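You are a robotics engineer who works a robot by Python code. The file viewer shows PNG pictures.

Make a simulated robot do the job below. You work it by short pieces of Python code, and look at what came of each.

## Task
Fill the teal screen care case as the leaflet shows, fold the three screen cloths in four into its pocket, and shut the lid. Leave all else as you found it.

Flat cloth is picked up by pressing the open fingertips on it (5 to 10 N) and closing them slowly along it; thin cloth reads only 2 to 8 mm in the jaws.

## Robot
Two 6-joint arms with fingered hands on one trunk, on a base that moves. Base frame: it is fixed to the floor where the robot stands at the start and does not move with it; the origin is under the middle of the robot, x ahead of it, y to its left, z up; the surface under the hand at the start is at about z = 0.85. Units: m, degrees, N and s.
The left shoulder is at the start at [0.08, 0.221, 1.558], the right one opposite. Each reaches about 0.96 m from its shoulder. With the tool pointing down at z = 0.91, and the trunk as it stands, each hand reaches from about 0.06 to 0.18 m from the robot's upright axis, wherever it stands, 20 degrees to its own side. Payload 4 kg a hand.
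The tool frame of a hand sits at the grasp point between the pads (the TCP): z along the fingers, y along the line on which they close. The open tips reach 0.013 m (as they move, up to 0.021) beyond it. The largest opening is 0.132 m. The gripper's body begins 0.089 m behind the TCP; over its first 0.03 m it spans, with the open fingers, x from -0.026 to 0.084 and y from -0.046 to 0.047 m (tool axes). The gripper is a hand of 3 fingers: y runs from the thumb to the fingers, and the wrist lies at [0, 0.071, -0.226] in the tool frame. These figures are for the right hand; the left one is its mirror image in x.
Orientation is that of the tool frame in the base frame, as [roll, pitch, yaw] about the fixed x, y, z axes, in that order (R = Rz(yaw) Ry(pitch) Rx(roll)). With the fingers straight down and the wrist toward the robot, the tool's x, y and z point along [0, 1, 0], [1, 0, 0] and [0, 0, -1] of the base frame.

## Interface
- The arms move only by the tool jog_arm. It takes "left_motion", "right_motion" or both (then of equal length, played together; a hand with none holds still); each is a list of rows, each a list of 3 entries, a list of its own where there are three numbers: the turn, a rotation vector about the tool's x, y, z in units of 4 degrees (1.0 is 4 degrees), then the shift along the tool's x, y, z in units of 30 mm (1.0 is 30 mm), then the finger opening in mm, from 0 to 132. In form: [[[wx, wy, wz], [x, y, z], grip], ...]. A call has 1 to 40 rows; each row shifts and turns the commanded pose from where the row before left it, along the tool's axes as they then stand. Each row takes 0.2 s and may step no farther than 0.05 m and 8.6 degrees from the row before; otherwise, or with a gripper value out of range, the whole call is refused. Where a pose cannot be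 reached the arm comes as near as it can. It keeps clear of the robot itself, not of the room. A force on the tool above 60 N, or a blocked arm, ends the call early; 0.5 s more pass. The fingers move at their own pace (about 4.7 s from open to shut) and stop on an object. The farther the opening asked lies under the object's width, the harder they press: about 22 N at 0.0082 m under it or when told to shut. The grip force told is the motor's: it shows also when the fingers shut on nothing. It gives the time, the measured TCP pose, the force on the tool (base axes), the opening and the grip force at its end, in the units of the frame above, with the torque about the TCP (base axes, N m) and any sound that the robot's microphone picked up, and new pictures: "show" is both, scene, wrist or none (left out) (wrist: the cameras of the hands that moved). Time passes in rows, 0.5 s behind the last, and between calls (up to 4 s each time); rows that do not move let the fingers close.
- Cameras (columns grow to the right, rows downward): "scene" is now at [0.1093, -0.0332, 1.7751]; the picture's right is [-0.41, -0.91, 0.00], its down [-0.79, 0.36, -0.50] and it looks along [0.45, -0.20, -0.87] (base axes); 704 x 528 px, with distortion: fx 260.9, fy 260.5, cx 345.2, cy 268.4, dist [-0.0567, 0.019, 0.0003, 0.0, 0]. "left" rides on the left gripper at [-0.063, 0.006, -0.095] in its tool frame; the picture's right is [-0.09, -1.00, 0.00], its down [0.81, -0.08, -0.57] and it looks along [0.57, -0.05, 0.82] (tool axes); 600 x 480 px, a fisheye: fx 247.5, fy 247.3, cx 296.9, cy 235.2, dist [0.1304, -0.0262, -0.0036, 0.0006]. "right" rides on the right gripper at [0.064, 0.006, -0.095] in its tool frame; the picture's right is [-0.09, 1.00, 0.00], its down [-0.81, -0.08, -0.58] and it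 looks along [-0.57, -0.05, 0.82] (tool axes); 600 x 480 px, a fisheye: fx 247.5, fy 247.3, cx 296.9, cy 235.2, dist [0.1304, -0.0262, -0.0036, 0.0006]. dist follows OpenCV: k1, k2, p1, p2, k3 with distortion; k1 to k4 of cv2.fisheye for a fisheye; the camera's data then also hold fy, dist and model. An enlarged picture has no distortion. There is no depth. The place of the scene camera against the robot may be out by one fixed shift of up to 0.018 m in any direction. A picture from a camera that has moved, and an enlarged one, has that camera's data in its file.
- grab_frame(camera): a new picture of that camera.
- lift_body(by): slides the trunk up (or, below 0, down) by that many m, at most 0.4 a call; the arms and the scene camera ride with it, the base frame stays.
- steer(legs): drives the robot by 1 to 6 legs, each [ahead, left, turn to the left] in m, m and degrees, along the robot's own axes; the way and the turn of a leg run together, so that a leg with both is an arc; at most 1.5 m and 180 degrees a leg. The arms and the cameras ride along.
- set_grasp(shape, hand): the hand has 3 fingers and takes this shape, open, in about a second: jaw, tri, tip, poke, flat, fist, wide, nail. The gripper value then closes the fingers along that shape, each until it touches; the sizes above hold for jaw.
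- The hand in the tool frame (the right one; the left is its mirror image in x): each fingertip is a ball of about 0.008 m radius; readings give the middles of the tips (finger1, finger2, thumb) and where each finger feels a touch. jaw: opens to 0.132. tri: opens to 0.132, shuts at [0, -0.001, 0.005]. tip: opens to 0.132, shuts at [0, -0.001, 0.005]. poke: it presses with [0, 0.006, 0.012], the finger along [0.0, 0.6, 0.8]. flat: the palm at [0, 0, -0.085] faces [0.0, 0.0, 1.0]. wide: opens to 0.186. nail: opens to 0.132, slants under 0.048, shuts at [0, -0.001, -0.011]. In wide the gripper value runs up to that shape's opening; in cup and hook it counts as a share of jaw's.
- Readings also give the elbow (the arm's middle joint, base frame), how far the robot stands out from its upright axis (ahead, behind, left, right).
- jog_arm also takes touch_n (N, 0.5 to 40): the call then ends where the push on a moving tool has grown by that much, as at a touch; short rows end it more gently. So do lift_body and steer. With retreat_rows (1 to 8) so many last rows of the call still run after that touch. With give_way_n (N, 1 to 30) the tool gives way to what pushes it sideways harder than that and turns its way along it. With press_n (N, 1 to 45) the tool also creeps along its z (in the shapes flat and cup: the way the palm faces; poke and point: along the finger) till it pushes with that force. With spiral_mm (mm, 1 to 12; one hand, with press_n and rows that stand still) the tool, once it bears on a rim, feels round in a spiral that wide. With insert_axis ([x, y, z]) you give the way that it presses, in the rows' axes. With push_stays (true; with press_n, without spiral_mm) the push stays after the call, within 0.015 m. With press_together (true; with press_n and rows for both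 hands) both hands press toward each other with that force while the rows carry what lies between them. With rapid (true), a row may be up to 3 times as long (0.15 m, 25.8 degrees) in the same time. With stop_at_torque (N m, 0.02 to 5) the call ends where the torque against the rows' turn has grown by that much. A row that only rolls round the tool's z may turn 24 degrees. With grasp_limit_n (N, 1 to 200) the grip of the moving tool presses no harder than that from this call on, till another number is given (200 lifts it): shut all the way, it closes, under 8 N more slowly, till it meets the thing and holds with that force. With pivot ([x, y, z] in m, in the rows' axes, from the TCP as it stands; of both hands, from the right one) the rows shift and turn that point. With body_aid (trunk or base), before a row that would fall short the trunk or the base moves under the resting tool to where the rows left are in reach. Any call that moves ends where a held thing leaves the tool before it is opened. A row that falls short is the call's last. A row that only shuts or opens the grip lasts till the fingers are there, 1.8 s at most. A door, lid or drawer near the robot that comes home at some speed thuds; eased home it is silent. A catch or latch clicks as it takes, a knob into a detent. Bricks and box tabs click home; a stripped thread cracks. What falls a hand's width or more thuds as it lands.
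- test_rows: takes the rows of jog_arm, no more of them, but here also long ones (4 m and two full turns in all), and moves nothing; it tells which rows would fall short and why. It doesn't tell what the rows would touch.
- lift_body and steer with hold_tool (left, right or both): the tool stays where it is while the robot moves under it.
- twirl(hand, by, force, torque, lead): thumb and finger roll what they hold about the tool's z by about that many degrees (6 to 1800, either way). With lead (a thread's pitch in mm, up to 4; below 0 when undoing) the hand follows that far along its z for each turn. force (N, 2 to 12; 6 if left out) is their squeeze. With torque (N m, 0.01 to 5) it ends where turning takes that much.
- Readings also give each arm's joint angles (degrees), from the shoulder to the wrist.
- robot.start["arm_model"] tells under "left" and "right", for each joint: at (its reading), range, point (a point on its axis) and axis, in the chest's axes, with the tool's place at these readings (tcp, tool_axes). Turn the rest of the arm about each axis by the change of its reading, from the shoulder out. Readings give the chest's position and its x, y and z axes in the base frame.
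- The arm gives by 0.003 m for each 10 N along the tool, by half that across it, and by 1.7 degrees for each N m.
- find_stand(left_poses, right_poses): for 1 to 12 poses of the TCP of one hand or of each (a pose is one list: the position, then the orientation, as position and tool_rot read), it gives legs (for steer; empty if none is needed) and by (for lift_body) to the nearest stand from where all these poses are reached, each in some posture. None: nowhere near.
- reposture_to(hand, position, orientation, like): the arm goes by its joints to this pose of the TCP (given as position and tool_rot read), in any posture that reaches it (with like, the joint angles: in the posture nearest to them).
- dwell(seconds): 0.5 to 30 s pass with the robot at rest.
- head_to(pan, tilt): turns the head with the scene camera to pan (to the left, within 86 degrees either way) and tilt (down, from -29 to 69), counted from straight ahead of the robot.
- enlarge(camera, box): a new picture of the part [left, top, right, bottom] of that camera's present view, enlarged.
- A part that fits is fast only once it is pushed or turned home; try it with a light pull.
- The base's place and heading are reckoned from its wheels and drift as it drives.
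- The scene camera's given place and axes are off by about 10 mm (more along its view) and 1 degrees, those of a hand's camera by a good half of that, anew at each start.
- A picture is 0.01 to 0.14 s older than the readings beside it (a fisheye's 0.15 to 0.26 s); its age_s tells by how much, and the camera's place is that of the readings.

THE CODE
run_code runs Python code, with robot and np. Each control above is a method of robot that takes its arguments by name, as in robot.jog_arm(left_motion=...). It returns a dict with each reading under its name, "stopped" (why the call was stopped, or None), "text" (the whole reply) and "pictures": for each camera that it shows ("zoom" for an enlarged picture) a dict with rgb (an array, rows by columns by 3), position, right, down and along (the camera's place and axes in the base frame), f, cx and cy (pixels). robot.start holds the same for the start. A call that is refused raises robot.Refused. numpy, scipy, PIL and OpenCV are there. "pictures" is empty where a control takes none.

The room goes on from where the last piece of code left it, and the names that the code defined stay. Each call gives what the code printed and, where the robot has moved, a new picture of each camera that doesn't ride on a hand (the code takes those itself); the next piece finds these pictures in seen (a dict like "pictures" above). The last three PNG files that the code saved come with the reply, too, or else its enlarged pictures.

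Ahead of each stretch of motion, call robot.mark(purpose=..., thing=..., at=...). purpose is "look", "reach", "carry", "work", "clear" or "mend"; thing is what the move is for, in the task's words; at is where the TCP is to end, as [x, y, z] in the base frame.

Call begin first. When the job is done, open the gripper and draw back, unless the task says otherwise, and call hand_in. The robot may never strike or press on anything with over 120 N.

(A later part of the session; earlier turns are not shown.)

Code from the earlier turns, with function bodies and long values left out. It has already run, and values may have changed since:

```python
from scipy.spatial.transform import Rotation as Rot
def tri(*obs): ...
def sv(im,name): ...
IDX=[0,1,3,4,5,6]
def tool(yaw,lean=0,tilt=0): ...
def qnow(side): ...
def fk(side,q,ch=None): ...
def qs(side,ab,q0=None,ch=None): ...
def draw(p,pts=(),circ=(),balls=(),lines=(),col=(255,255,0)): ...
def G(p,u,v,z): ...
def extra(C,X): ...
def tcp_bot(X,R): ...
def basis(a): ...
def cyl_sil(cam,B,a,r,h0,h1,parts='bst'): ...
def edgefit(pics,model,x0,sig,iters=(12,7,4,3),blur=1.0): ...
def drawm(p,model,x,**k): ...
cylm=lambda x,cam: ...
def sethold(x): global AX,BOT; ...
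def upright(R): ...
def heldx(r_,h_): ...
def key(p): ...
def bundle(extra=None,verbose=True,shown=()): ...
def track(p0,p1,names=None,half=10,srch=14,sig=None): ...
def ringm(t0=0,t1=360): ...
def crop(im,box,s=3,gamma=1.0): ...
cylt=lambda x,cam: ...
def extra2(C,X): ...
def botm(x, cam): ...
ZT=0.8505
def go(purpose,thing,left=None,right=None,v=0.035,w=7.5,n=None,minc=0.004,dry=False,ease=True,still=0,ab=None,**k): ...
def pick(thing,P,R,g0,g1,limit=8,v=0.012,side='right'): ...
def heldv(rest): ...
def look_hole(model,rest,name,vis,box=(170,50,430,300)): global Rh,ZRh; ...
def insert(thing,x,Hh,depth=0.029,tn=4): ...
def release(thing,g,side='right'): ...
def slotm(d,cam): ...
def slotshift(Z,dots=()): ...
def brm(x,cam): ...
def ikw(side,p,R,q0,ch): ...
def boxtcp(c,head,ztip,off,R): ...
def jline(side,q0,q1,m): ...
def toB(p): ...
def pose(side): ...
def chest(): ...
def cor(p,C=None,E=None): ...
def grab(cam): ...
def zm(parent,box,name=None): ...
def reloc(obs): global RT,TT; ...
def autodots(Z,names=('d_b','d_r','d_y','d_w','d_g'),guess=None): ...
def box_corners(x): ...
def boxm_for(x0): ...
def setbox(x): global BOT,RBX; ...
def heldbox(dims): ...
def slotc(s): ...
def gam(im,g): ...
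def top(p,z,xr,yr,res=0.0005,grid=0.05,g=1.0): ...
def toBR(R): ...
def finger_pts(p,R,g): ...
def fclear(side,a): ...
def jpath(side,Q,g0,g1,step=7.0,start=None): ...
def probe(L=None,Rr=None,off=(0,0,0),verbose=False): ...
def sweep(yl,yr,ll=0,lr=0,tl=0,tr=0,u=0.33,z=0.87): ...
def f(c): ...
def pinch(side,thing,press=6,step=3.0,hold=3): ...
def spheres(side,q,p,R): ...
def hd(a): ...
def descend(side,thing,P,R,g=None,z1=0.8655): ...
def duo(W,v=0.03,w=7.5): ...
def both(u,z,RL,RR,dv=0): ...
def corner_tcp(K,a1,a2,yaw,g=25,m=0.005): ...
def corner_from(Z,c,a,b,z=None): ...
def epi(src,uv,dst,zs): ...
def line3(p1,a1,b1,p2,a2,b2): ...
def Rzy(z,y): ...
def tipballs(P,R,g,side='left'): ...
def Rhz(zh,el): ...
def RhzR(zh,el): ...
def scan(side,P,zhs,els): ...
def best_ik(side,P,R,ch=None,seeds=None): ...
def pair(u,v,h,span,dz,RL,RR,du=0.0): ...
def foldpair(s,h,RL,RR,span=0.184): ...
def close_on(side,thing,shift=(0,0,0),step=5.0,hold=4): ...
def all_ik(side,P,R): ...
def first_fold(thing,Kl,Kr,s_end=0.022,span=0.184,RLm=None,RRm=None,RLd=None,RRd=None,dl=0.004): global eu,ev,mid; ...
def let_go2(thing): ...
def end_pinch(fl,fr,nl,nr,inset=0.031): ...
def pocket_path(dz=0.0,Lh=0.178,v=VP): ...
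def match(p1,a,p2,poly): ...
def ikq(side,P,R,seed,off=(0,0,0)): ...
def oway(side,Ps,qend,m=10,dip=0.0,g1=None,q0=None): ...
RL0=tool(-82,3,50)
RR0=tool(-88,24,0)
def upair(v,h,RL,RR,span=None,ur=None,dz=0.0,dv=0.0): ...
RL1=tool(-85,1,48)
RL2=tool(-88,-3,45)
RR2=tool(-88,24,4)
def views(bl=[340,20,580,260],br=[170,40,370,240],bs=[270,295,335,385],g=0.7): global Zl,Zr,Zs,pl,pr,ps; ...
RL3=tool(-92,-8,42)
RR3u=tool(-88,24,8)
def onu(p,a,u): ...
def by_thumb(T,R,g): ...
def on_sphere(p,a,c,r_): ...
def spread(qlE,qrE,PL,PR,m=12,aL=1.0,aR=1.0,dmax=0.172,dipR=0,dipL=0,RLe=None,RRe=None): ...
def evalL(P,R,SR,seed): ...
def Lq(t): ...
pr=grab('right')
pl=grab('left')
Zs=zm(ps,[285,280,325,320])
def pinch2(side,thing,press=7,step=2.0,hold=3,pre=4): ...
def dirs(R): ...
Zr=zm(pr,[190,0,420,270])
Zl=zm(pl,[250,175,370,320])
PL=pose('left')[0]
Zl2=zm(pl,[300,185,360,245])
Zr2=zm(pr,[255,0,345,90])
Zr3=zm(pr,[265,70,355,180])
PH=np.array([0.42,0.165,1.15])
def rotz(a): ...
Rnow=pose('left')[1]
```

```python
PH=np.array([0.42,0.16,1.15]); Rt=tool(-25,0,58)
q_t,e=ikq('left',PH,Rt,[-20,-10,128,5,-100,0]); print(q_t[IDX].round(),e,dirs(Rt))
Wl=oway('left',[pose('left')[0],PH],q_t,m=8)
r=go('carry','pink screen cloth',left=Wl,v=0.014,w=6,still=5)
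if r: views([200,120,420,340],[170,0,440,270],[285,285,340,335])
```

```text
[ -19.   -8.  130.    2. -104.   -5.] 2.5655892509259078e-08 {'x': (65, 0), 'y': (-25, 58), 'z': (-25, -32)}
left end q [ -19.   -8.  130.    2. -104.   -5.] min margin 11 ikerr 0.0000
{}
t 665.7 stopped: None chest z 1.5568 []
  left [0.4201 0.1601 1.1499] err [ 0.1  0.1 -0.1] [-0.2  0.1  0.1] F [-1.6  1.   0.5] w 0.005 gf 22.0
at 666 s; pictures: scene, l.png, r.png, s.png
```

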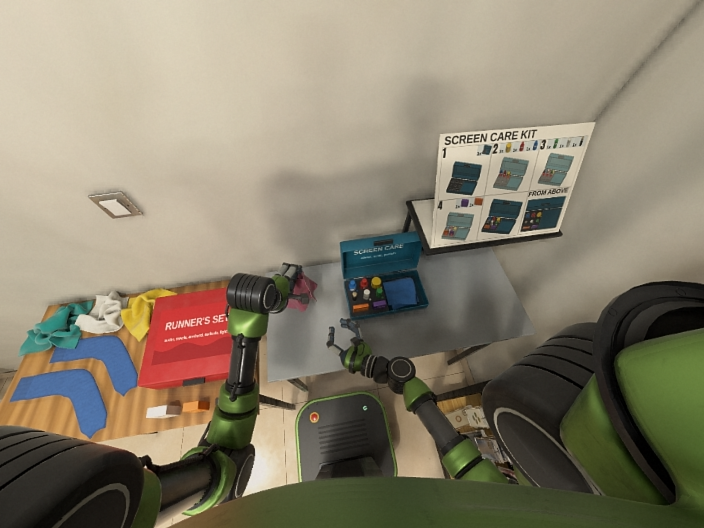

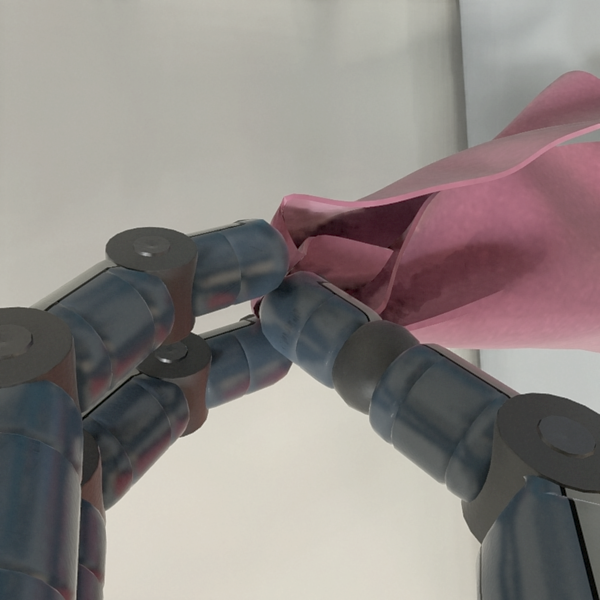

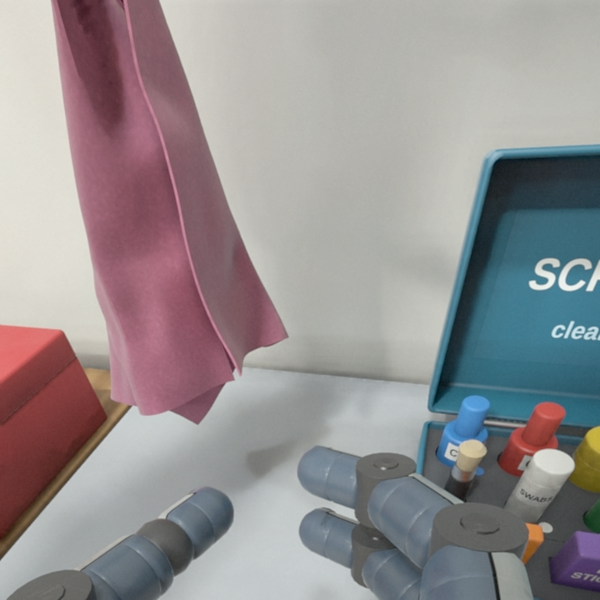

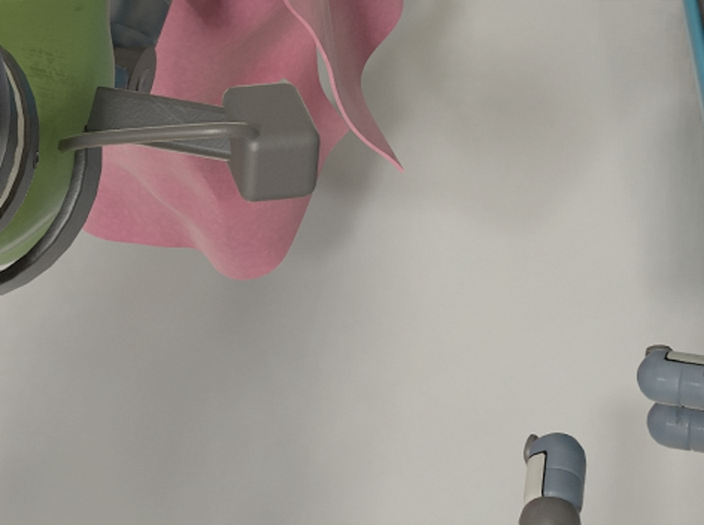

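```python
views([400,100,560,260],[240,120,330,210],[300,282,332,314])
```

```text
at 670 s; pictures: l.png, r.png, s.png
```

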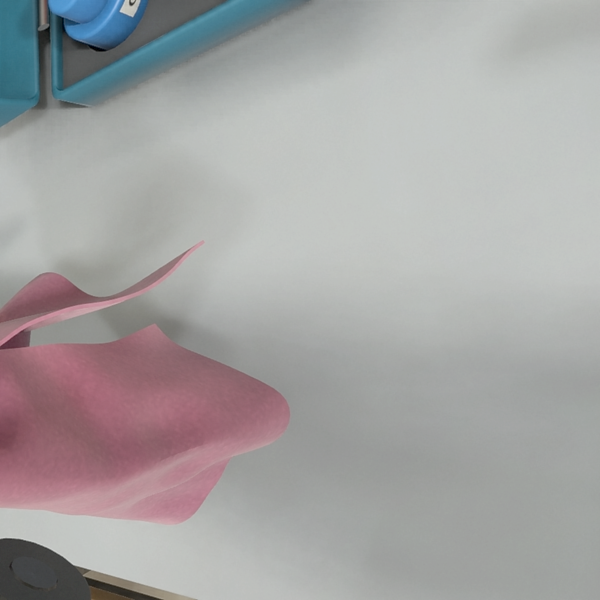

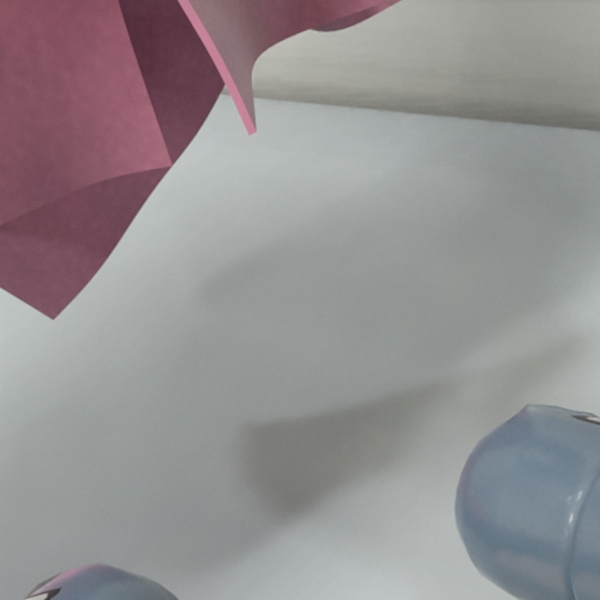

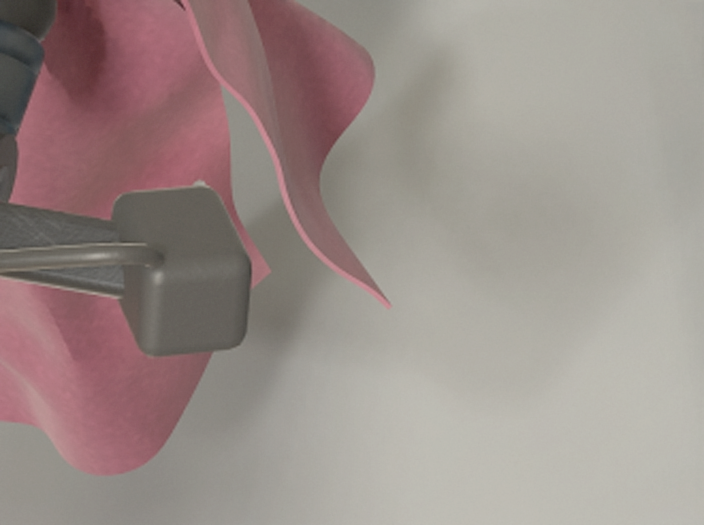

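```python
PL=pose('left')[0]
B,e=tri((cor(Zl),203,242),(cor(Zr),252,133),(cor(Zs),390,306)); print('B',B,e,np.linalg.norm(B-PL))
print('B l-r',tri((cor(Zl),203,242),(cor(Zr),252,133)),'s-r',tri((cor(Zs),390,306),(cor(Zr),252,133)))
K2,e=tri((cor(Zl),156,323),(cor(Zr),172,165),(cor(Zs),271,272)); print('K',K2,e,np.linalg.norm(K2-PL))
# upper edge and lower edge from left+right
for a in [(185,258),(165,277),(140,292),(110,303)]:
    print('up',a,match(Zl,a,Zr,[(252,133),(238,100),(215,55),(185,0)]))
for a in [(256,100),(253,70),(265,50),(290,35),(315,30)]:
    print('low',a,match(Zr,a,Zs,[(390,306),(365,270),(335,228),(321,195),(322,165),(345,130),(370,100)]))
```

```text
B [0.396  0.1103 0.9835] [0.0008, 0.0003, 0.0009] 0.17530440015438647
B l-r (array([0.3968, 0.1107, 0.9832]), [0.0003, 0.0003]) s-r (array([0.3949, 0.1096, 0.9846]), [0.0, 0.0])
K [0.4189 0.1372 0.9611] [0.0008, 0.0008, 0.0008] 0.1901881504671198
up (185, 258) (array([0.3952, 0.1161, 1.0009]), [0.0003, 0.0003])
up (165, 277) (array([0.4032, 0.1205, 0.9958]), [0.0008, 0.0008])
up (140, 292) (array([0.4118, 0.1249, 0.993 ]), [0.0001, 0.0001])
up (110, 303) (array([0.4345, 0.1284, 0.9657]), [0.0016, 0.0016])
low (256, 100) (array([0.4195, 0.1198, 0.9743]), [0.0, 0.0])
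low (253, 70) (array([0.4231, 0.1212, 0.9771]), [0.0, 0.0])
low (265, 50) (array([0.4312, 0.1224, 0.9758]), [0.0, 0.0])
low (290, 35) (array([0.4382, 0.1208, 0.9747]), [0.0, 0.0])
low (315, 30) (array([0.4426, 0.118 , 0.9735]), [0.0001, 0.0001])
at 670 s; pictures: none, as the robot has not moved
```

```python
print('bulge',tri((cor(Zl),290,412),(cor(Zs),120,473)))
RC=Rhz(27,0)@Rot.from_euler('z',-10,degrees=True).as_matrix(); print(dirs(RC))
CP=np.array([0.410,0.1195,0.9925]); PC=CP-0.005*RC[:,2]
q_c,e=ikq('right',PC,RC,[-34,-10,63,143,-47,-63]); print(q_c[IDX].round(),e, qnow('right')[IDX].round())
pre=PC-0.034*RC[:,2]
q_p,e=ikq('right',pre,RC,q_c[IDX]); print(q_p[IDX].round(),e)
Wr=oway('right',[pose('right')[0],pre-0.03*RC[:,2]+[0,0,0.003],pre],q_p,m=6,g1=19)
r=go('reach','pink screen cloth',right=Wr,v=0.014,w=5,still=2)
if r: views([400,100,560,260],[240,130,370,260],[300,282,340,322])
```

```text
bulge (array([0.3741, 0.1751, 0.9616]), [0.0, 0.0])
{'x': (117, 80), 'y': (-63, 10), 'z': (27, 0)}
[-17. -13.  78. 102. -51. -35.] 8.383754966629023e-10 [-19. -36. 105.  93. -41.  -5.]
[-15. -18.  82. 102. -53. -35.] 1.702894784533958e-13
right end q [-15. -18.  82. 102. -53. -35.] min margin 31 ikerr 0.0000
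{}
t 672.2 stopped: None chest z 1.5568 []
  right [0.376  0.1019 0.9926] err [0.7 0.1 0.1] [ 0.1 -0.   0.1] F [1.7 0.1 0.3] w 0.0208 gf 0.1
at 672 s; pictures: scene, l.png, r.png, s.png
```

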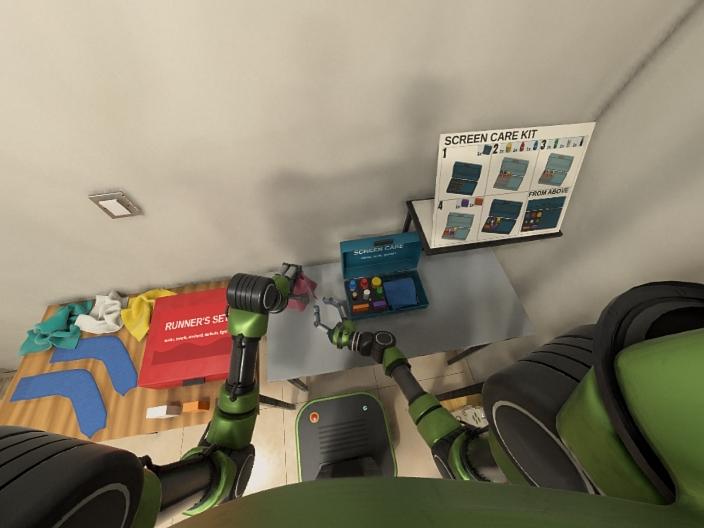

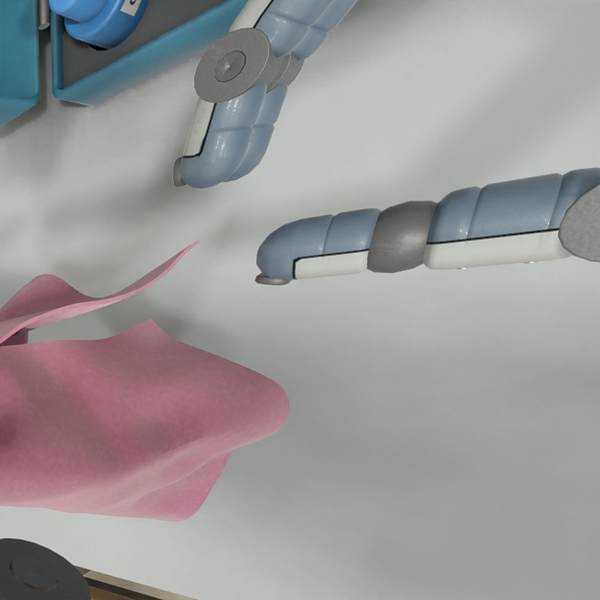

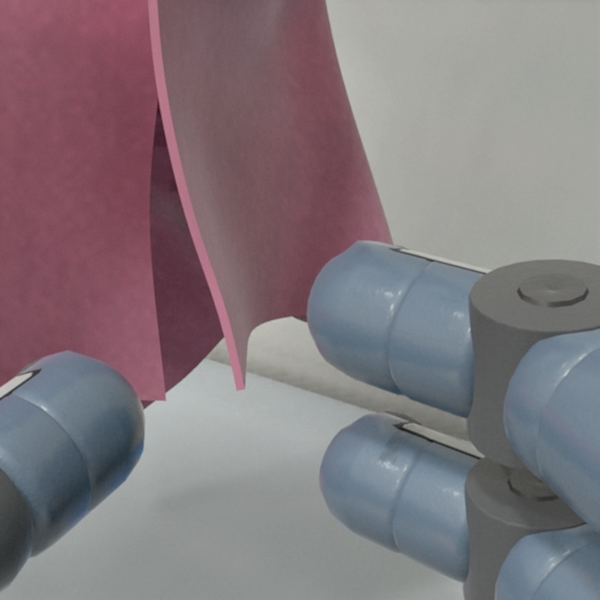

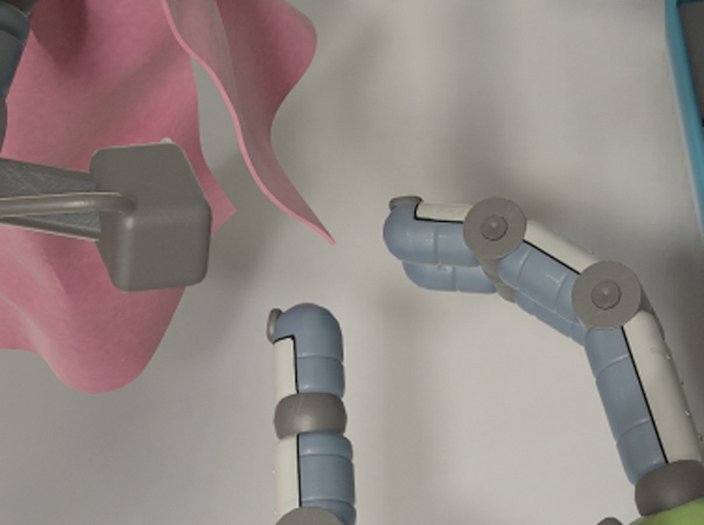

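```python
B,e=tri((cor(Zl),199,241),(cor(Zr),240,389),(cor(Zs),333,243)); print('B',B,e)
p,R=pose('right'); print('B in tool',R.T@(B-p))
PC=B+RC@np.array([0.009,-0.0005,0.0175-0.005]); print(PC)
bl=tipballs(PC,RC,20)
sv(draw(Zl,balls=bl,pts=[B]),'l.png'); sv(draw(Zr,balls=bl,pts=[B]),'r.png'); sv(draw(Zs,balls=bl,pts=[B]),'s.png')
```

```text
B [0.3976 0.11   0.9836] [0.0006, 0.0002, 0.0007]
B in tool [-0.0093  0.001   0.023 ]
[0.4078 0.1175 0.9924]
at 672 s; pictures: l.png, r.png, s.png
```

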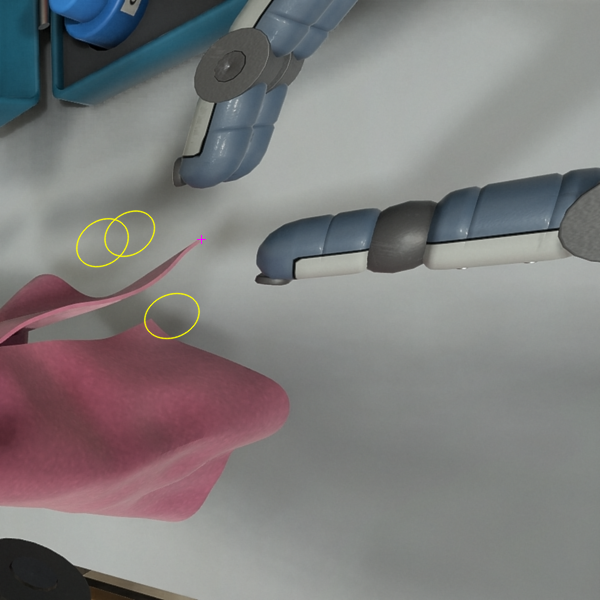

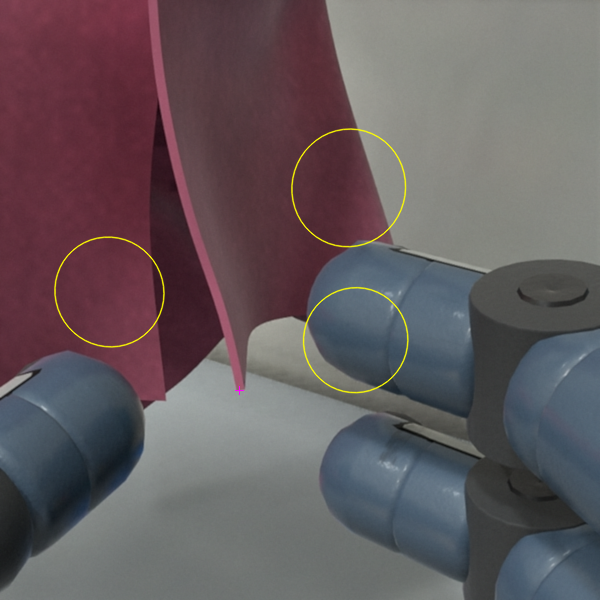

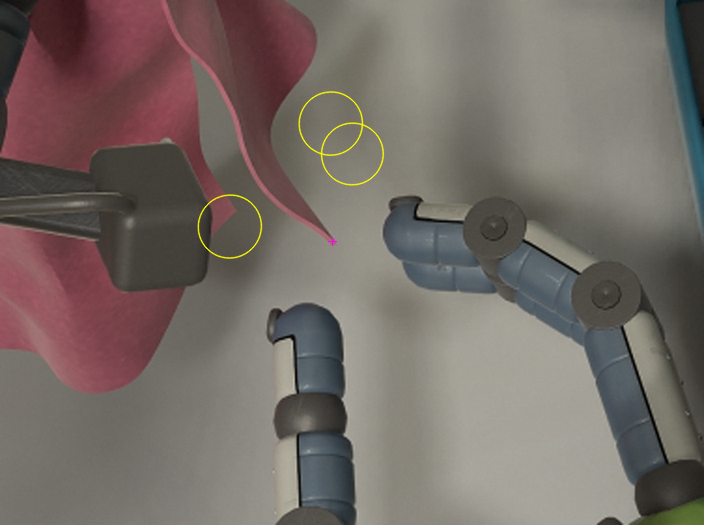

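```python
PC=B+RC@np.array([0.009,0.0,0.0165-0.005])
r=go('reach','pink screen cloth',right=[(PC,RC,20)],v=0.009,still=2)
if r: views([400,100,560,260],[240,150,370,280],[300,282,340,322])
```

```text
right end q [-16. -13.  78. 102. -51. -35.] min margin 49 ikerr 0.0000
{}
t 673.9 stopped: None chest z 1.5568 []
  right [0.4067 0.1166 0.9917] err [-0.4 -0.  -0.8] [-0.3  0.2  0. ] F [1.5 0.  0.2] w 0.0208 gf 0.2
at 674 s; pictures: scene, l.png, r.png, s.png
```

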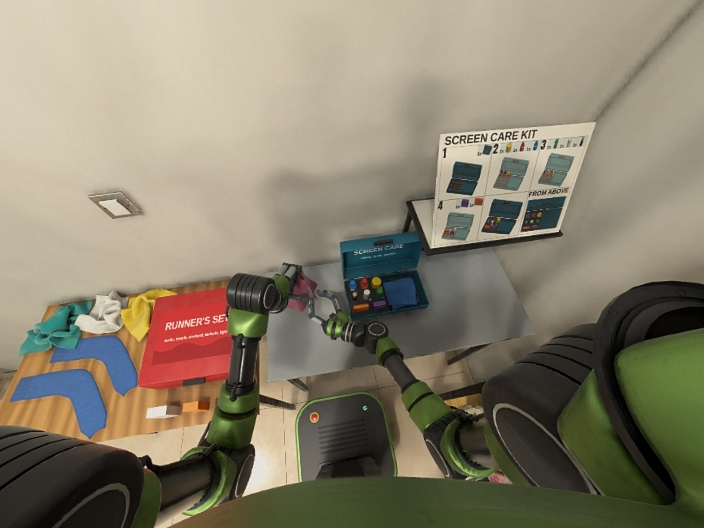

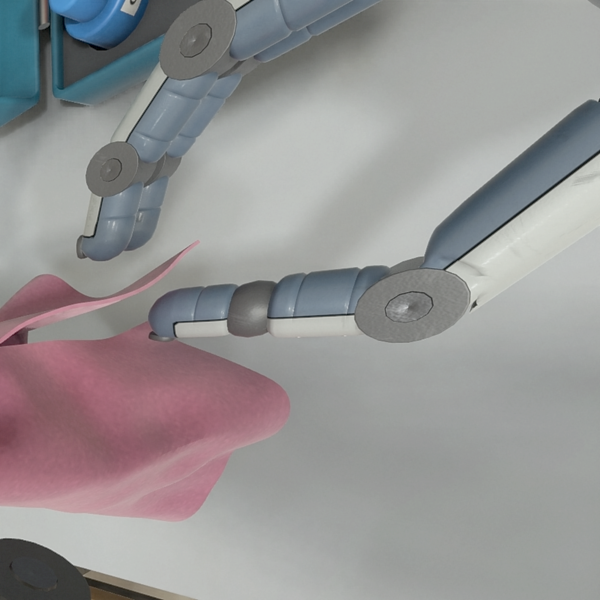

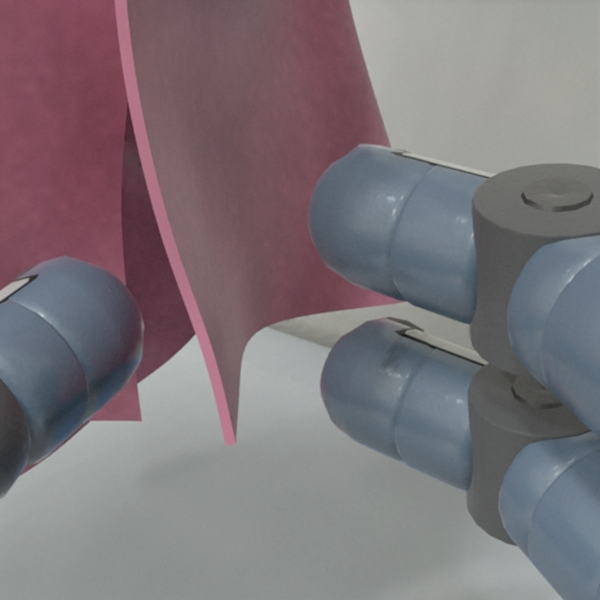

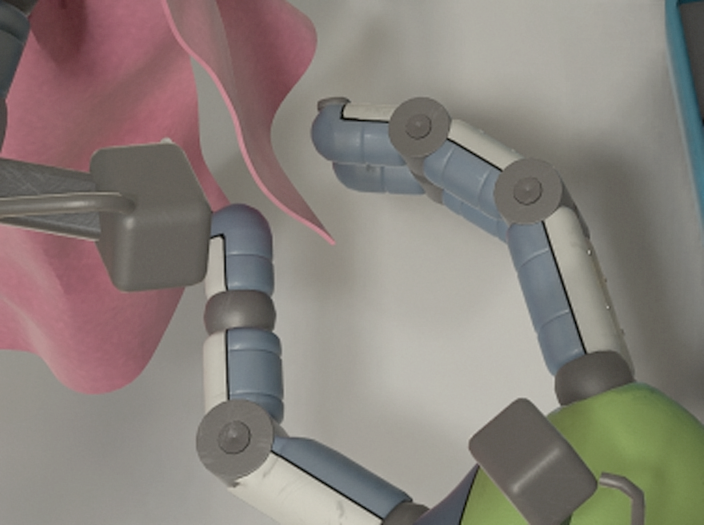

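```python
r=close_on('right','pink screen cloth',step=5.0,hold=4)
SP=0.166; UR=0.172; V0=0.205; H0=1.078
PRs=[(0.385,0.121,0.992),(0.352,0.127,0.994),(0.315,0.135,1.0),(0.278,0.145,1.012),(0.237,0.162,1.032),(0.199,0.185,1.057),(UR,V0,H0)]
RRs_=[Rhz(28,4)@Rot.from_euler('z',-7,degrees=True).as_matrix(),Rhz(29,10)@Rot.from_euler('z',-3,degrees=True).as_matrix(),Rhz(31,18),Rhz(32,28),Rhz(30,42),Rhz(18,56),RR0]
th=[20,30,42,54,66,79,90]; ph=[52,34,23,15,9,4,0]; sp=[0.162,0.160,0.159,0.159,0.160,0.162,SP]
ql0=qnow('left'); ql1,e=ikq('left',[UR+SP,V0,H0],RL0,[1,-6,119,10,-108,-80]); print(ql1[IDX].round(),e)
W=[]
for i in range(7):
    d=np.r_[np.sin(np.radians(th[i]))*hd(ph[i])[:2],np.cos(np.radians(th[i]))]
    pL=np.array(PRs[i])+sp[i]*d; RLi=fk('left',ql0+(ql1-ql0)*(i+1)/7)[1] if i<6 else RL0
    W.append(((pL,RLi),(PRs[i],RRs_[i]))); print(pL.round(3))
ab=duo(W,v=0.014,w=5.5)
go('work','pink screen cloth',ab=ab,dry=True)
views([400,100,560,260],[240,150,370,280],[300,282,340,322])
```

```text
closed None 0.0056 21.8
[   1.   -9.  121.   10. -108.  -80.] 2.5678969884258673e-09
[0.419 0.165 1.144]
[0.418 0.172 1.133]
[0.413 0.177 1.118]
[0.402 0.178 1.105]
[0.381 0.185 1.097]
[0.358 0.196 1.088]
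[0.338 0.205 1.078]
rows 22 span [0.164 0.162 0.161 0.16  0.16  0.159 0.159 0.159 0.159 0.159 0.159 0.16  0.16  0.16  0.16  0.161 0.162 0.162 0.163 0.165 0.166 0.166]
left end q [   1.   -9.  121.   10. -108.  -80.] min margin 7 ikerr 0.0000
right end q [-72. -16. 129.  -4. -67. 151.] min margin 18 ikerr 0.0000
{'arms': (0.029, 'fore0', 'body', 22)}
NOT RUN 0.029 22
at 677 s; pictures: scene, l.png, r.png, s.png
```

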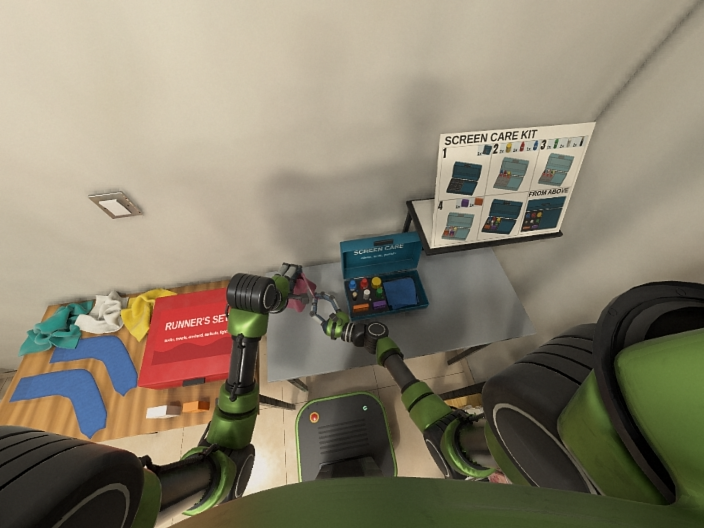

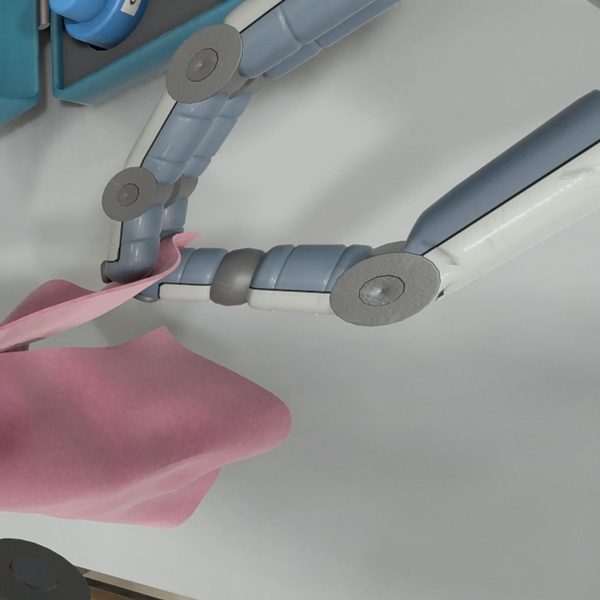

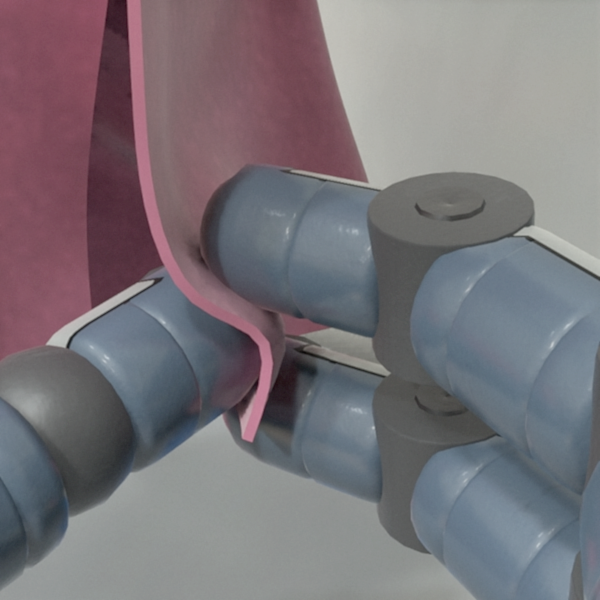

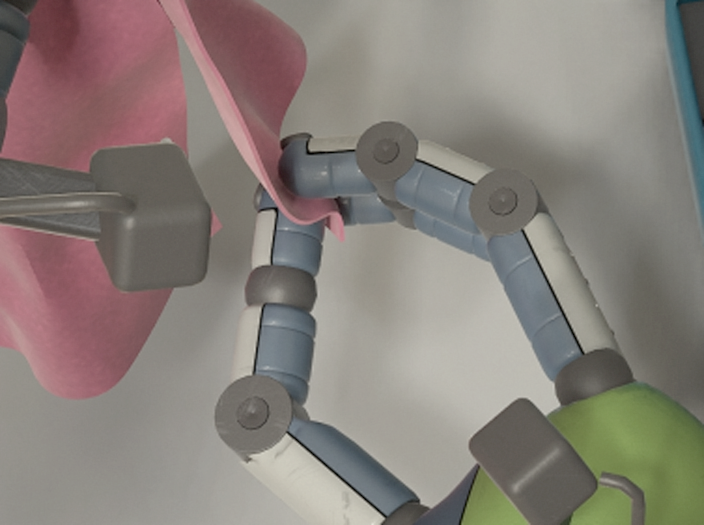

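```python
Q,E=qs('right',ab['right']); Qa=np.array([q[IDX] for q in Q]); print(Qa[::2].round()); dq=np.abs(np.diff(Qa,axis=0)).max(); print(dq)
print(probe([(a[0],a[1]) for a in ab['left']],[(a[0],a[1]) for a in ab['right']]))
if dq<25:
    r=go('work','pink screen cloth',ab=ab,still=3)
    if r: views([150,0,560,400],[100,0,480,380],[275,295,355,385])
```

```text
[[-17. -14.  80. 101. -51. -32.]
 [-19. -18.  86.  98. -49. -23.]
 [-22. -22.  92.  95. -47. -13.]
 [-25. -26.  98.  88. -45.  -0.]
 [-30. -29. 106.  78. -42.  16.]
 [-36. -31. 113.  64. -41.  36.]
 [-44. -31. 119.  47. -42.  61.]
 [-53. -30. 124.  29. -44.  88.]
 [-61. -26. 127.  14. -51. 114.]
 [-67. -21. 129.   3. -59. 134.]
 [-71. -17. 129.  -3. -66. 148.]]
15.518597052578428
ok
left end q [   1.   -9.  121.   10. -108.  -80.] min margin 7 ikerr 0.0000
right end q [-72. -16. 129.  -4. -67. 151.] min margin 18 ikerr 0.0000
{'arms': (0.029, 'fore0', 'body', 22)}
t 682.9 stopped: None chest z 1.5568 []
  left [0.3378 0.2052 1.0775] err [-0.2  0.2 -0.5] [-0.2 -0.1  0.1] F [-1.2  0.4  1.5] w 0.0043 gf 21.8
  right [0.1718 0.2055 1.078 ] err [-0.2  0.5  0. ] [-0.   0.2 -0.3] F [ 0.7 -0.4  0. ] w 0.005 gf 21.8
at 683 s; pictures: scene, l.png, r.png, s.png
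```

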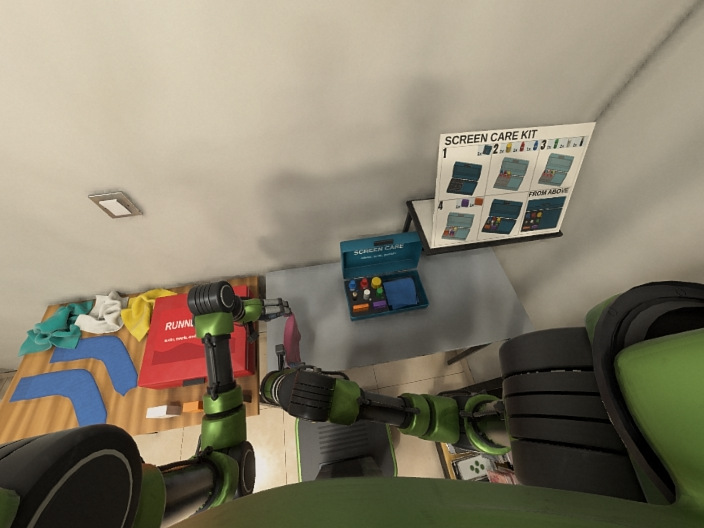

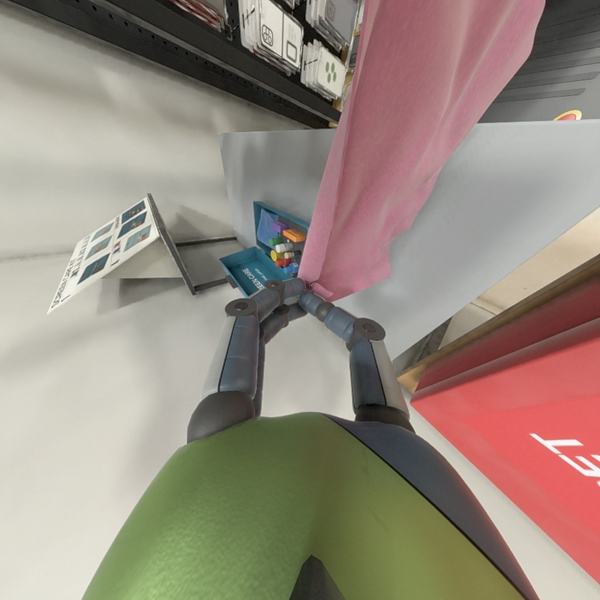

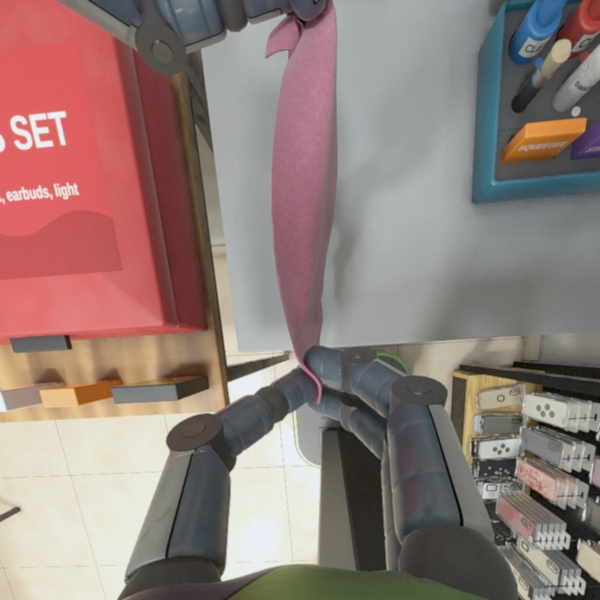

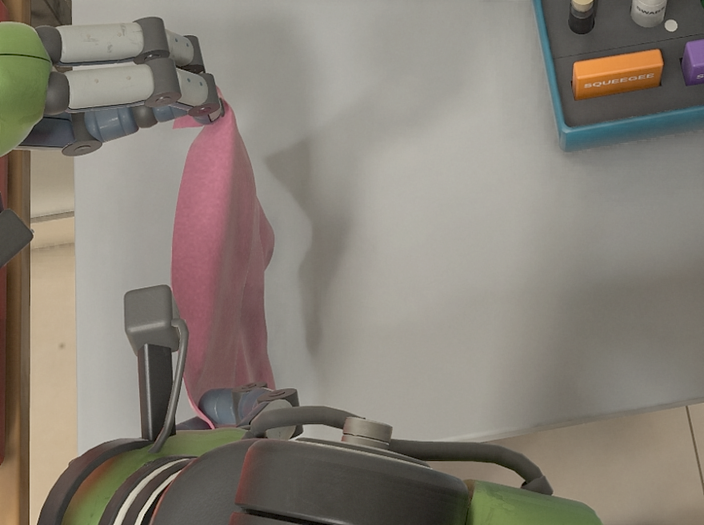

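```python
views([280,0,560,290],[230,0,370,260],[275,300,320,370])
sv(gam(pl['rgb'],0.7),'s.png')
```

```text
at 685 s; pictures: l.png, r.png, s.png
```

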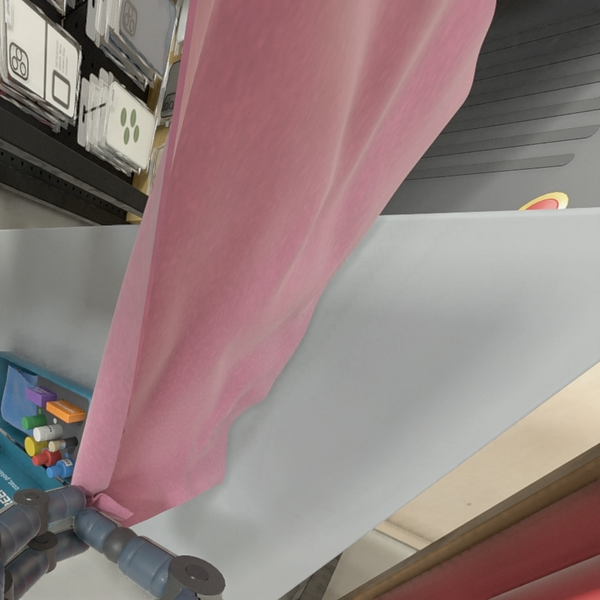

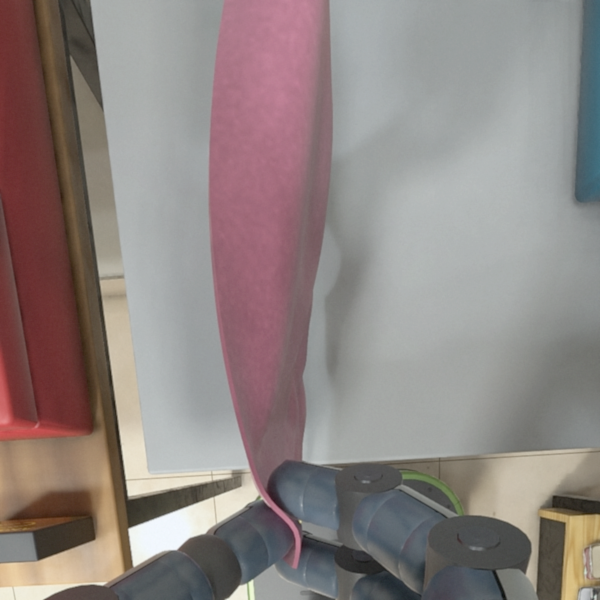

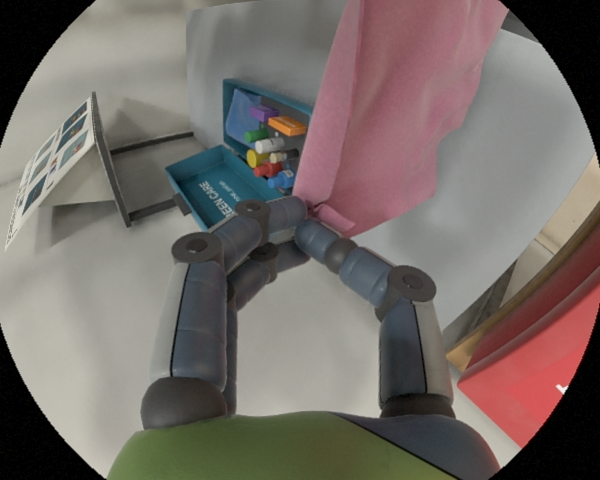

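```python
SP=0.173
print([ (n,dirs(globals()[n])) for n in ('RL1','RL2','RL3','RR1','RR2','RR3u')])
ab=duo([upair(0.207,1.058,RL0,RR0)],v=0.005)
r=go('work','pink screen cloth',ab=ab,still=3)
if r: views([280,0,560,290],[230,0,370,260],[275,300,335,370])
```

```text
[('RL1', {'x': (5, 1), 'y': (-86, 48), 'z': (-84, -42)}), ('RL2', {'x': (2, -3), 'y': (-85, 45), 'z': (-91, -45)}), ('RL3', {'x': (-2, -8), 'y': (-85, 41), 'z': (-101, -47)}), ('RR1', {'x': (4, 24), 'y': (-86, 0), 'z': (4, -66)}), ('RR2', {'x': (2, 24), 'y': (-90, 4), 'z': (-8, -66)}), ('RR3u', {'x': (2, 24), 'y': (-91, 7), 'z': (-17, -65)})]
rows 6 span [0.167 0.168 0.17  0.171 0.172 0.173]
left end q [   1.   -9.  118.   10. -105.  -81.] min margin 8 ikerr 0.0000
right end q [-72. -17. 126.  -4. -64. 151.] min margin 18 ikerr 0.0000
{'arms': (0.029, 'fore0', 'body', 1)}
t 687.0 stopped: None chest z 1.5568 []
  left [0.3457 0.2072 1.0581] err [0.7 0.2 0.1] [ 0.2 -0.2 -0.4] F [-2.2  0.8  0.9] w 0.0043 gf 21.9
  right [0.1726 0.2072 1.058 ] err [0.6 0.2 0. ] [0.3 0.1 0.3] F [ 1.2 -0.3  0.6] w 0.005 gf 22.4
at 687 s; pictures: scene, l.png, r.png, s.png
```

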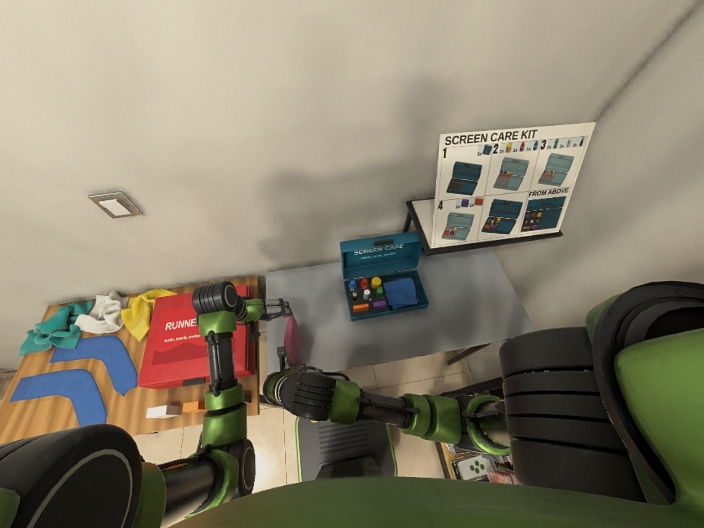

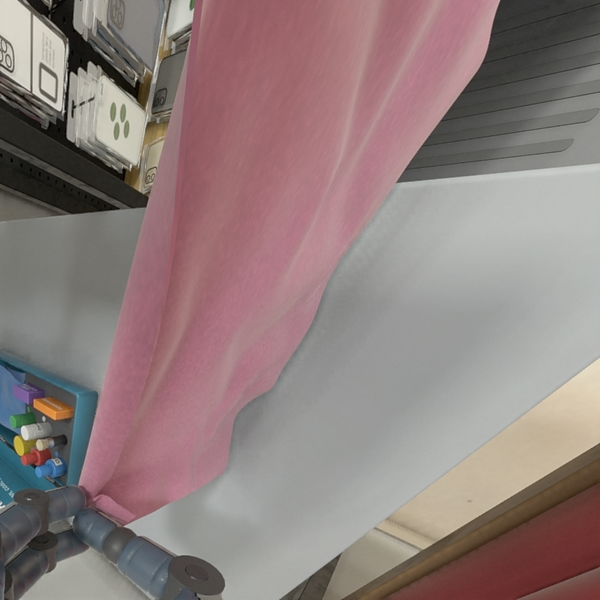

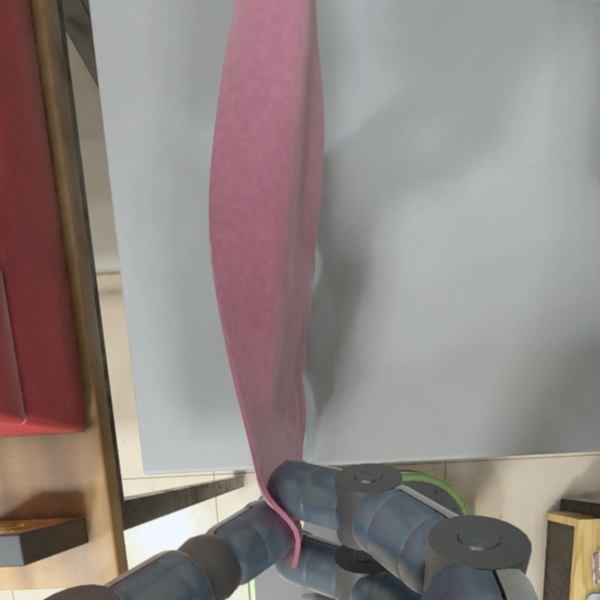

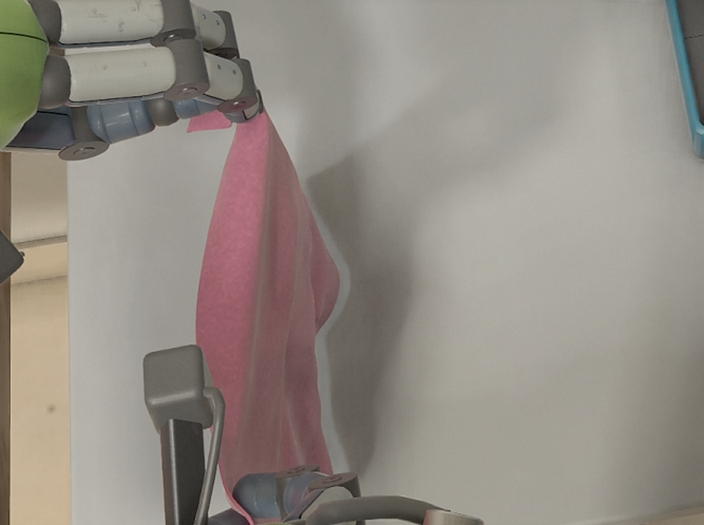

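```python
ab=duo([upair(0.186,1.046,RL1,RR0),upair(0.15,1.034,RL2,RR0)],v=0.009)
r=go('work','pink screen cloth',ab=ab,still=2)
if r: views([280,0,560,290],[180,0,370,260],[275,300,345,375])
```

```text
rows 9 span [0.173 0.173 0.173 0.173 0.173 0.173 0.173 0.173 0.173]
left end q [ -10.   -3.  110.    6. -109.  -76.] min margin 6 ikerr 0.0000
right end q [-67. -26. 129.  -1. -57. 146.] min margin 18 ikerr 0.0000
{'arms': (0.032, 'fore0', 'body', 1)}
t 689.8 stopped: None chest z 1.5568 []
  left [0.3449 0.1501 1.0338] err [-0.1  0.1 -0.2] [ 0.  -0.1 -0. ] F [-1.3  0.9  0.6] w 0.0043 gf 21.9
  right [0.1719 0.1493 1.0345] err [-0.1 -0.7  0.5] [-0.2 -0.2  0.3] F [0.4 0.2 0.2] w 0.005 gf 22.5
at 690 s; pictures: scene, l.png, r.png, s.png
```

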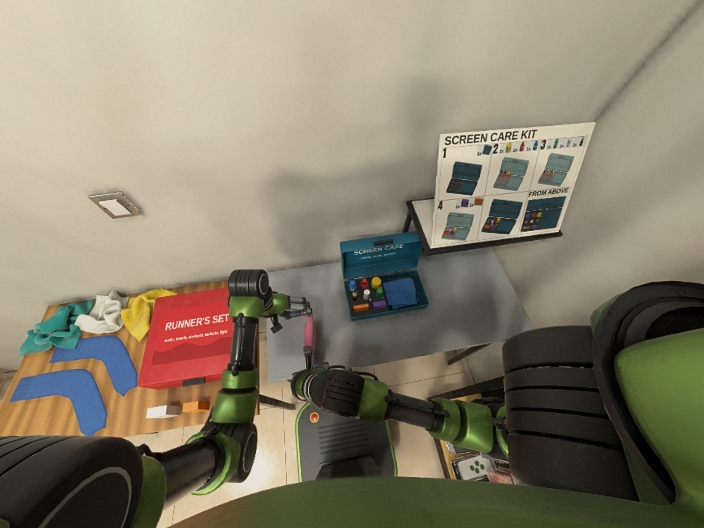

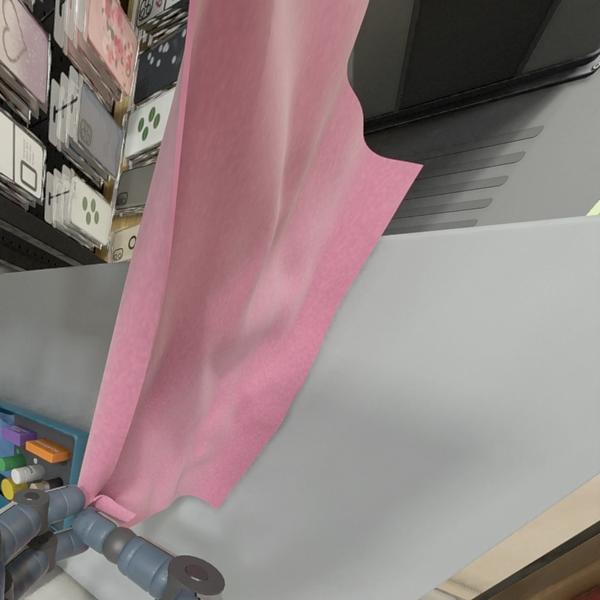

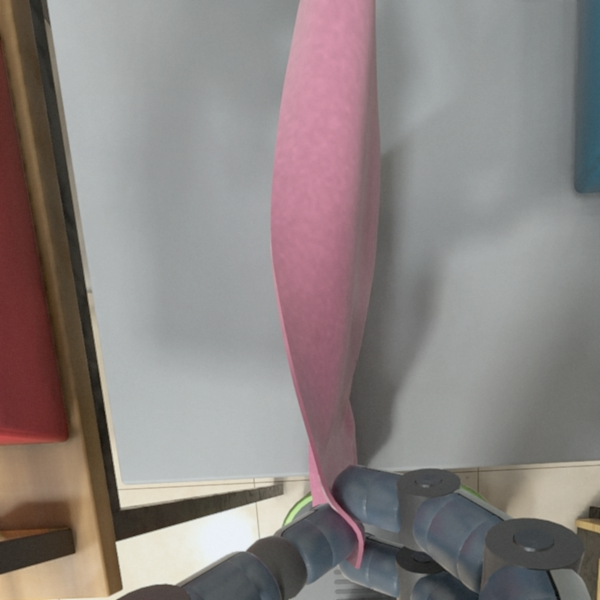

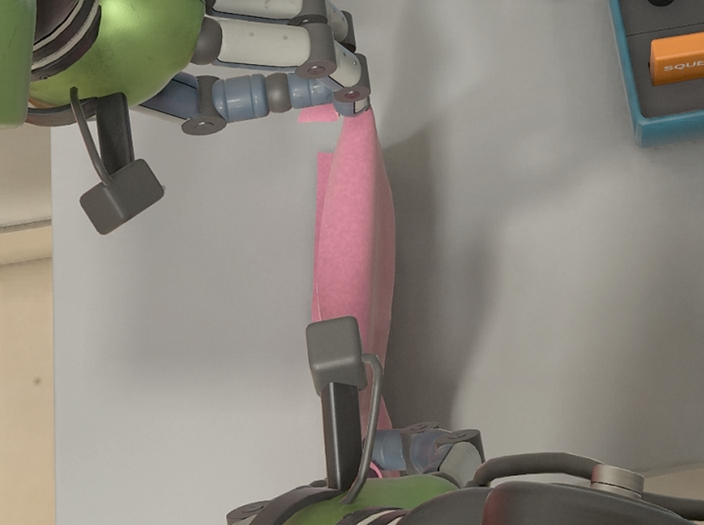

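```python
Kl=G(Zl,219,509,ZT+0.002); Kr=G(Zl,423,165,ZT+0.001); print(Kl,Kr,np.linalg.norm(Kl-Kr),G(Zs,319,153,ZT+0.002))
ab=duo([upair(0.122,1.012,RL3,RR2),upair(0.092,0.981,RL3,RR2),upair(0.066,0.947,RL3,RR3u)],v=0.011)
r=go('work','pink screen cloth',ab=ab,still=2)
if r: views([280,0,580,330],[140,0,370,260],[275,300,345,375])
```

```text
[0.3778 0.1802 0.8525] [0.165  0.1825 0.8515] 0.21282074704889947 [0.3762 0.175  0.8525]
rows 13 span [0.173 0.173 0.173 0.173 0.173 0.173 0.173 0.173 0.173 0.173 0.173 0.173 0.173]
left end q [-23.   5.  87.   5. -99. -68.] min margin 5 ikerr 0.0000
right end q [-61. -34. 119.  -2. -47. 143.] min margin 19 ikerr 0.0000
{}
t 697.1 stopped: None chest z 1.5568 []
  left [0.3458 0.0652 0.947 ] err [ 0.8 -0.8  0. ] [-0.   0.   0.3] F [-0.3  1.   1.1] w 0.0043 gf 21.6
  right [0.1716 0.0659 0.9466] err [-0.4 -0.1 -0.4] [ 0.  -0.2 -0.1] F [0.7 0.2 0.8] w 0.005 gf 21.4
at 697 s; pictures: scene, l.png, r.png, s.png
```

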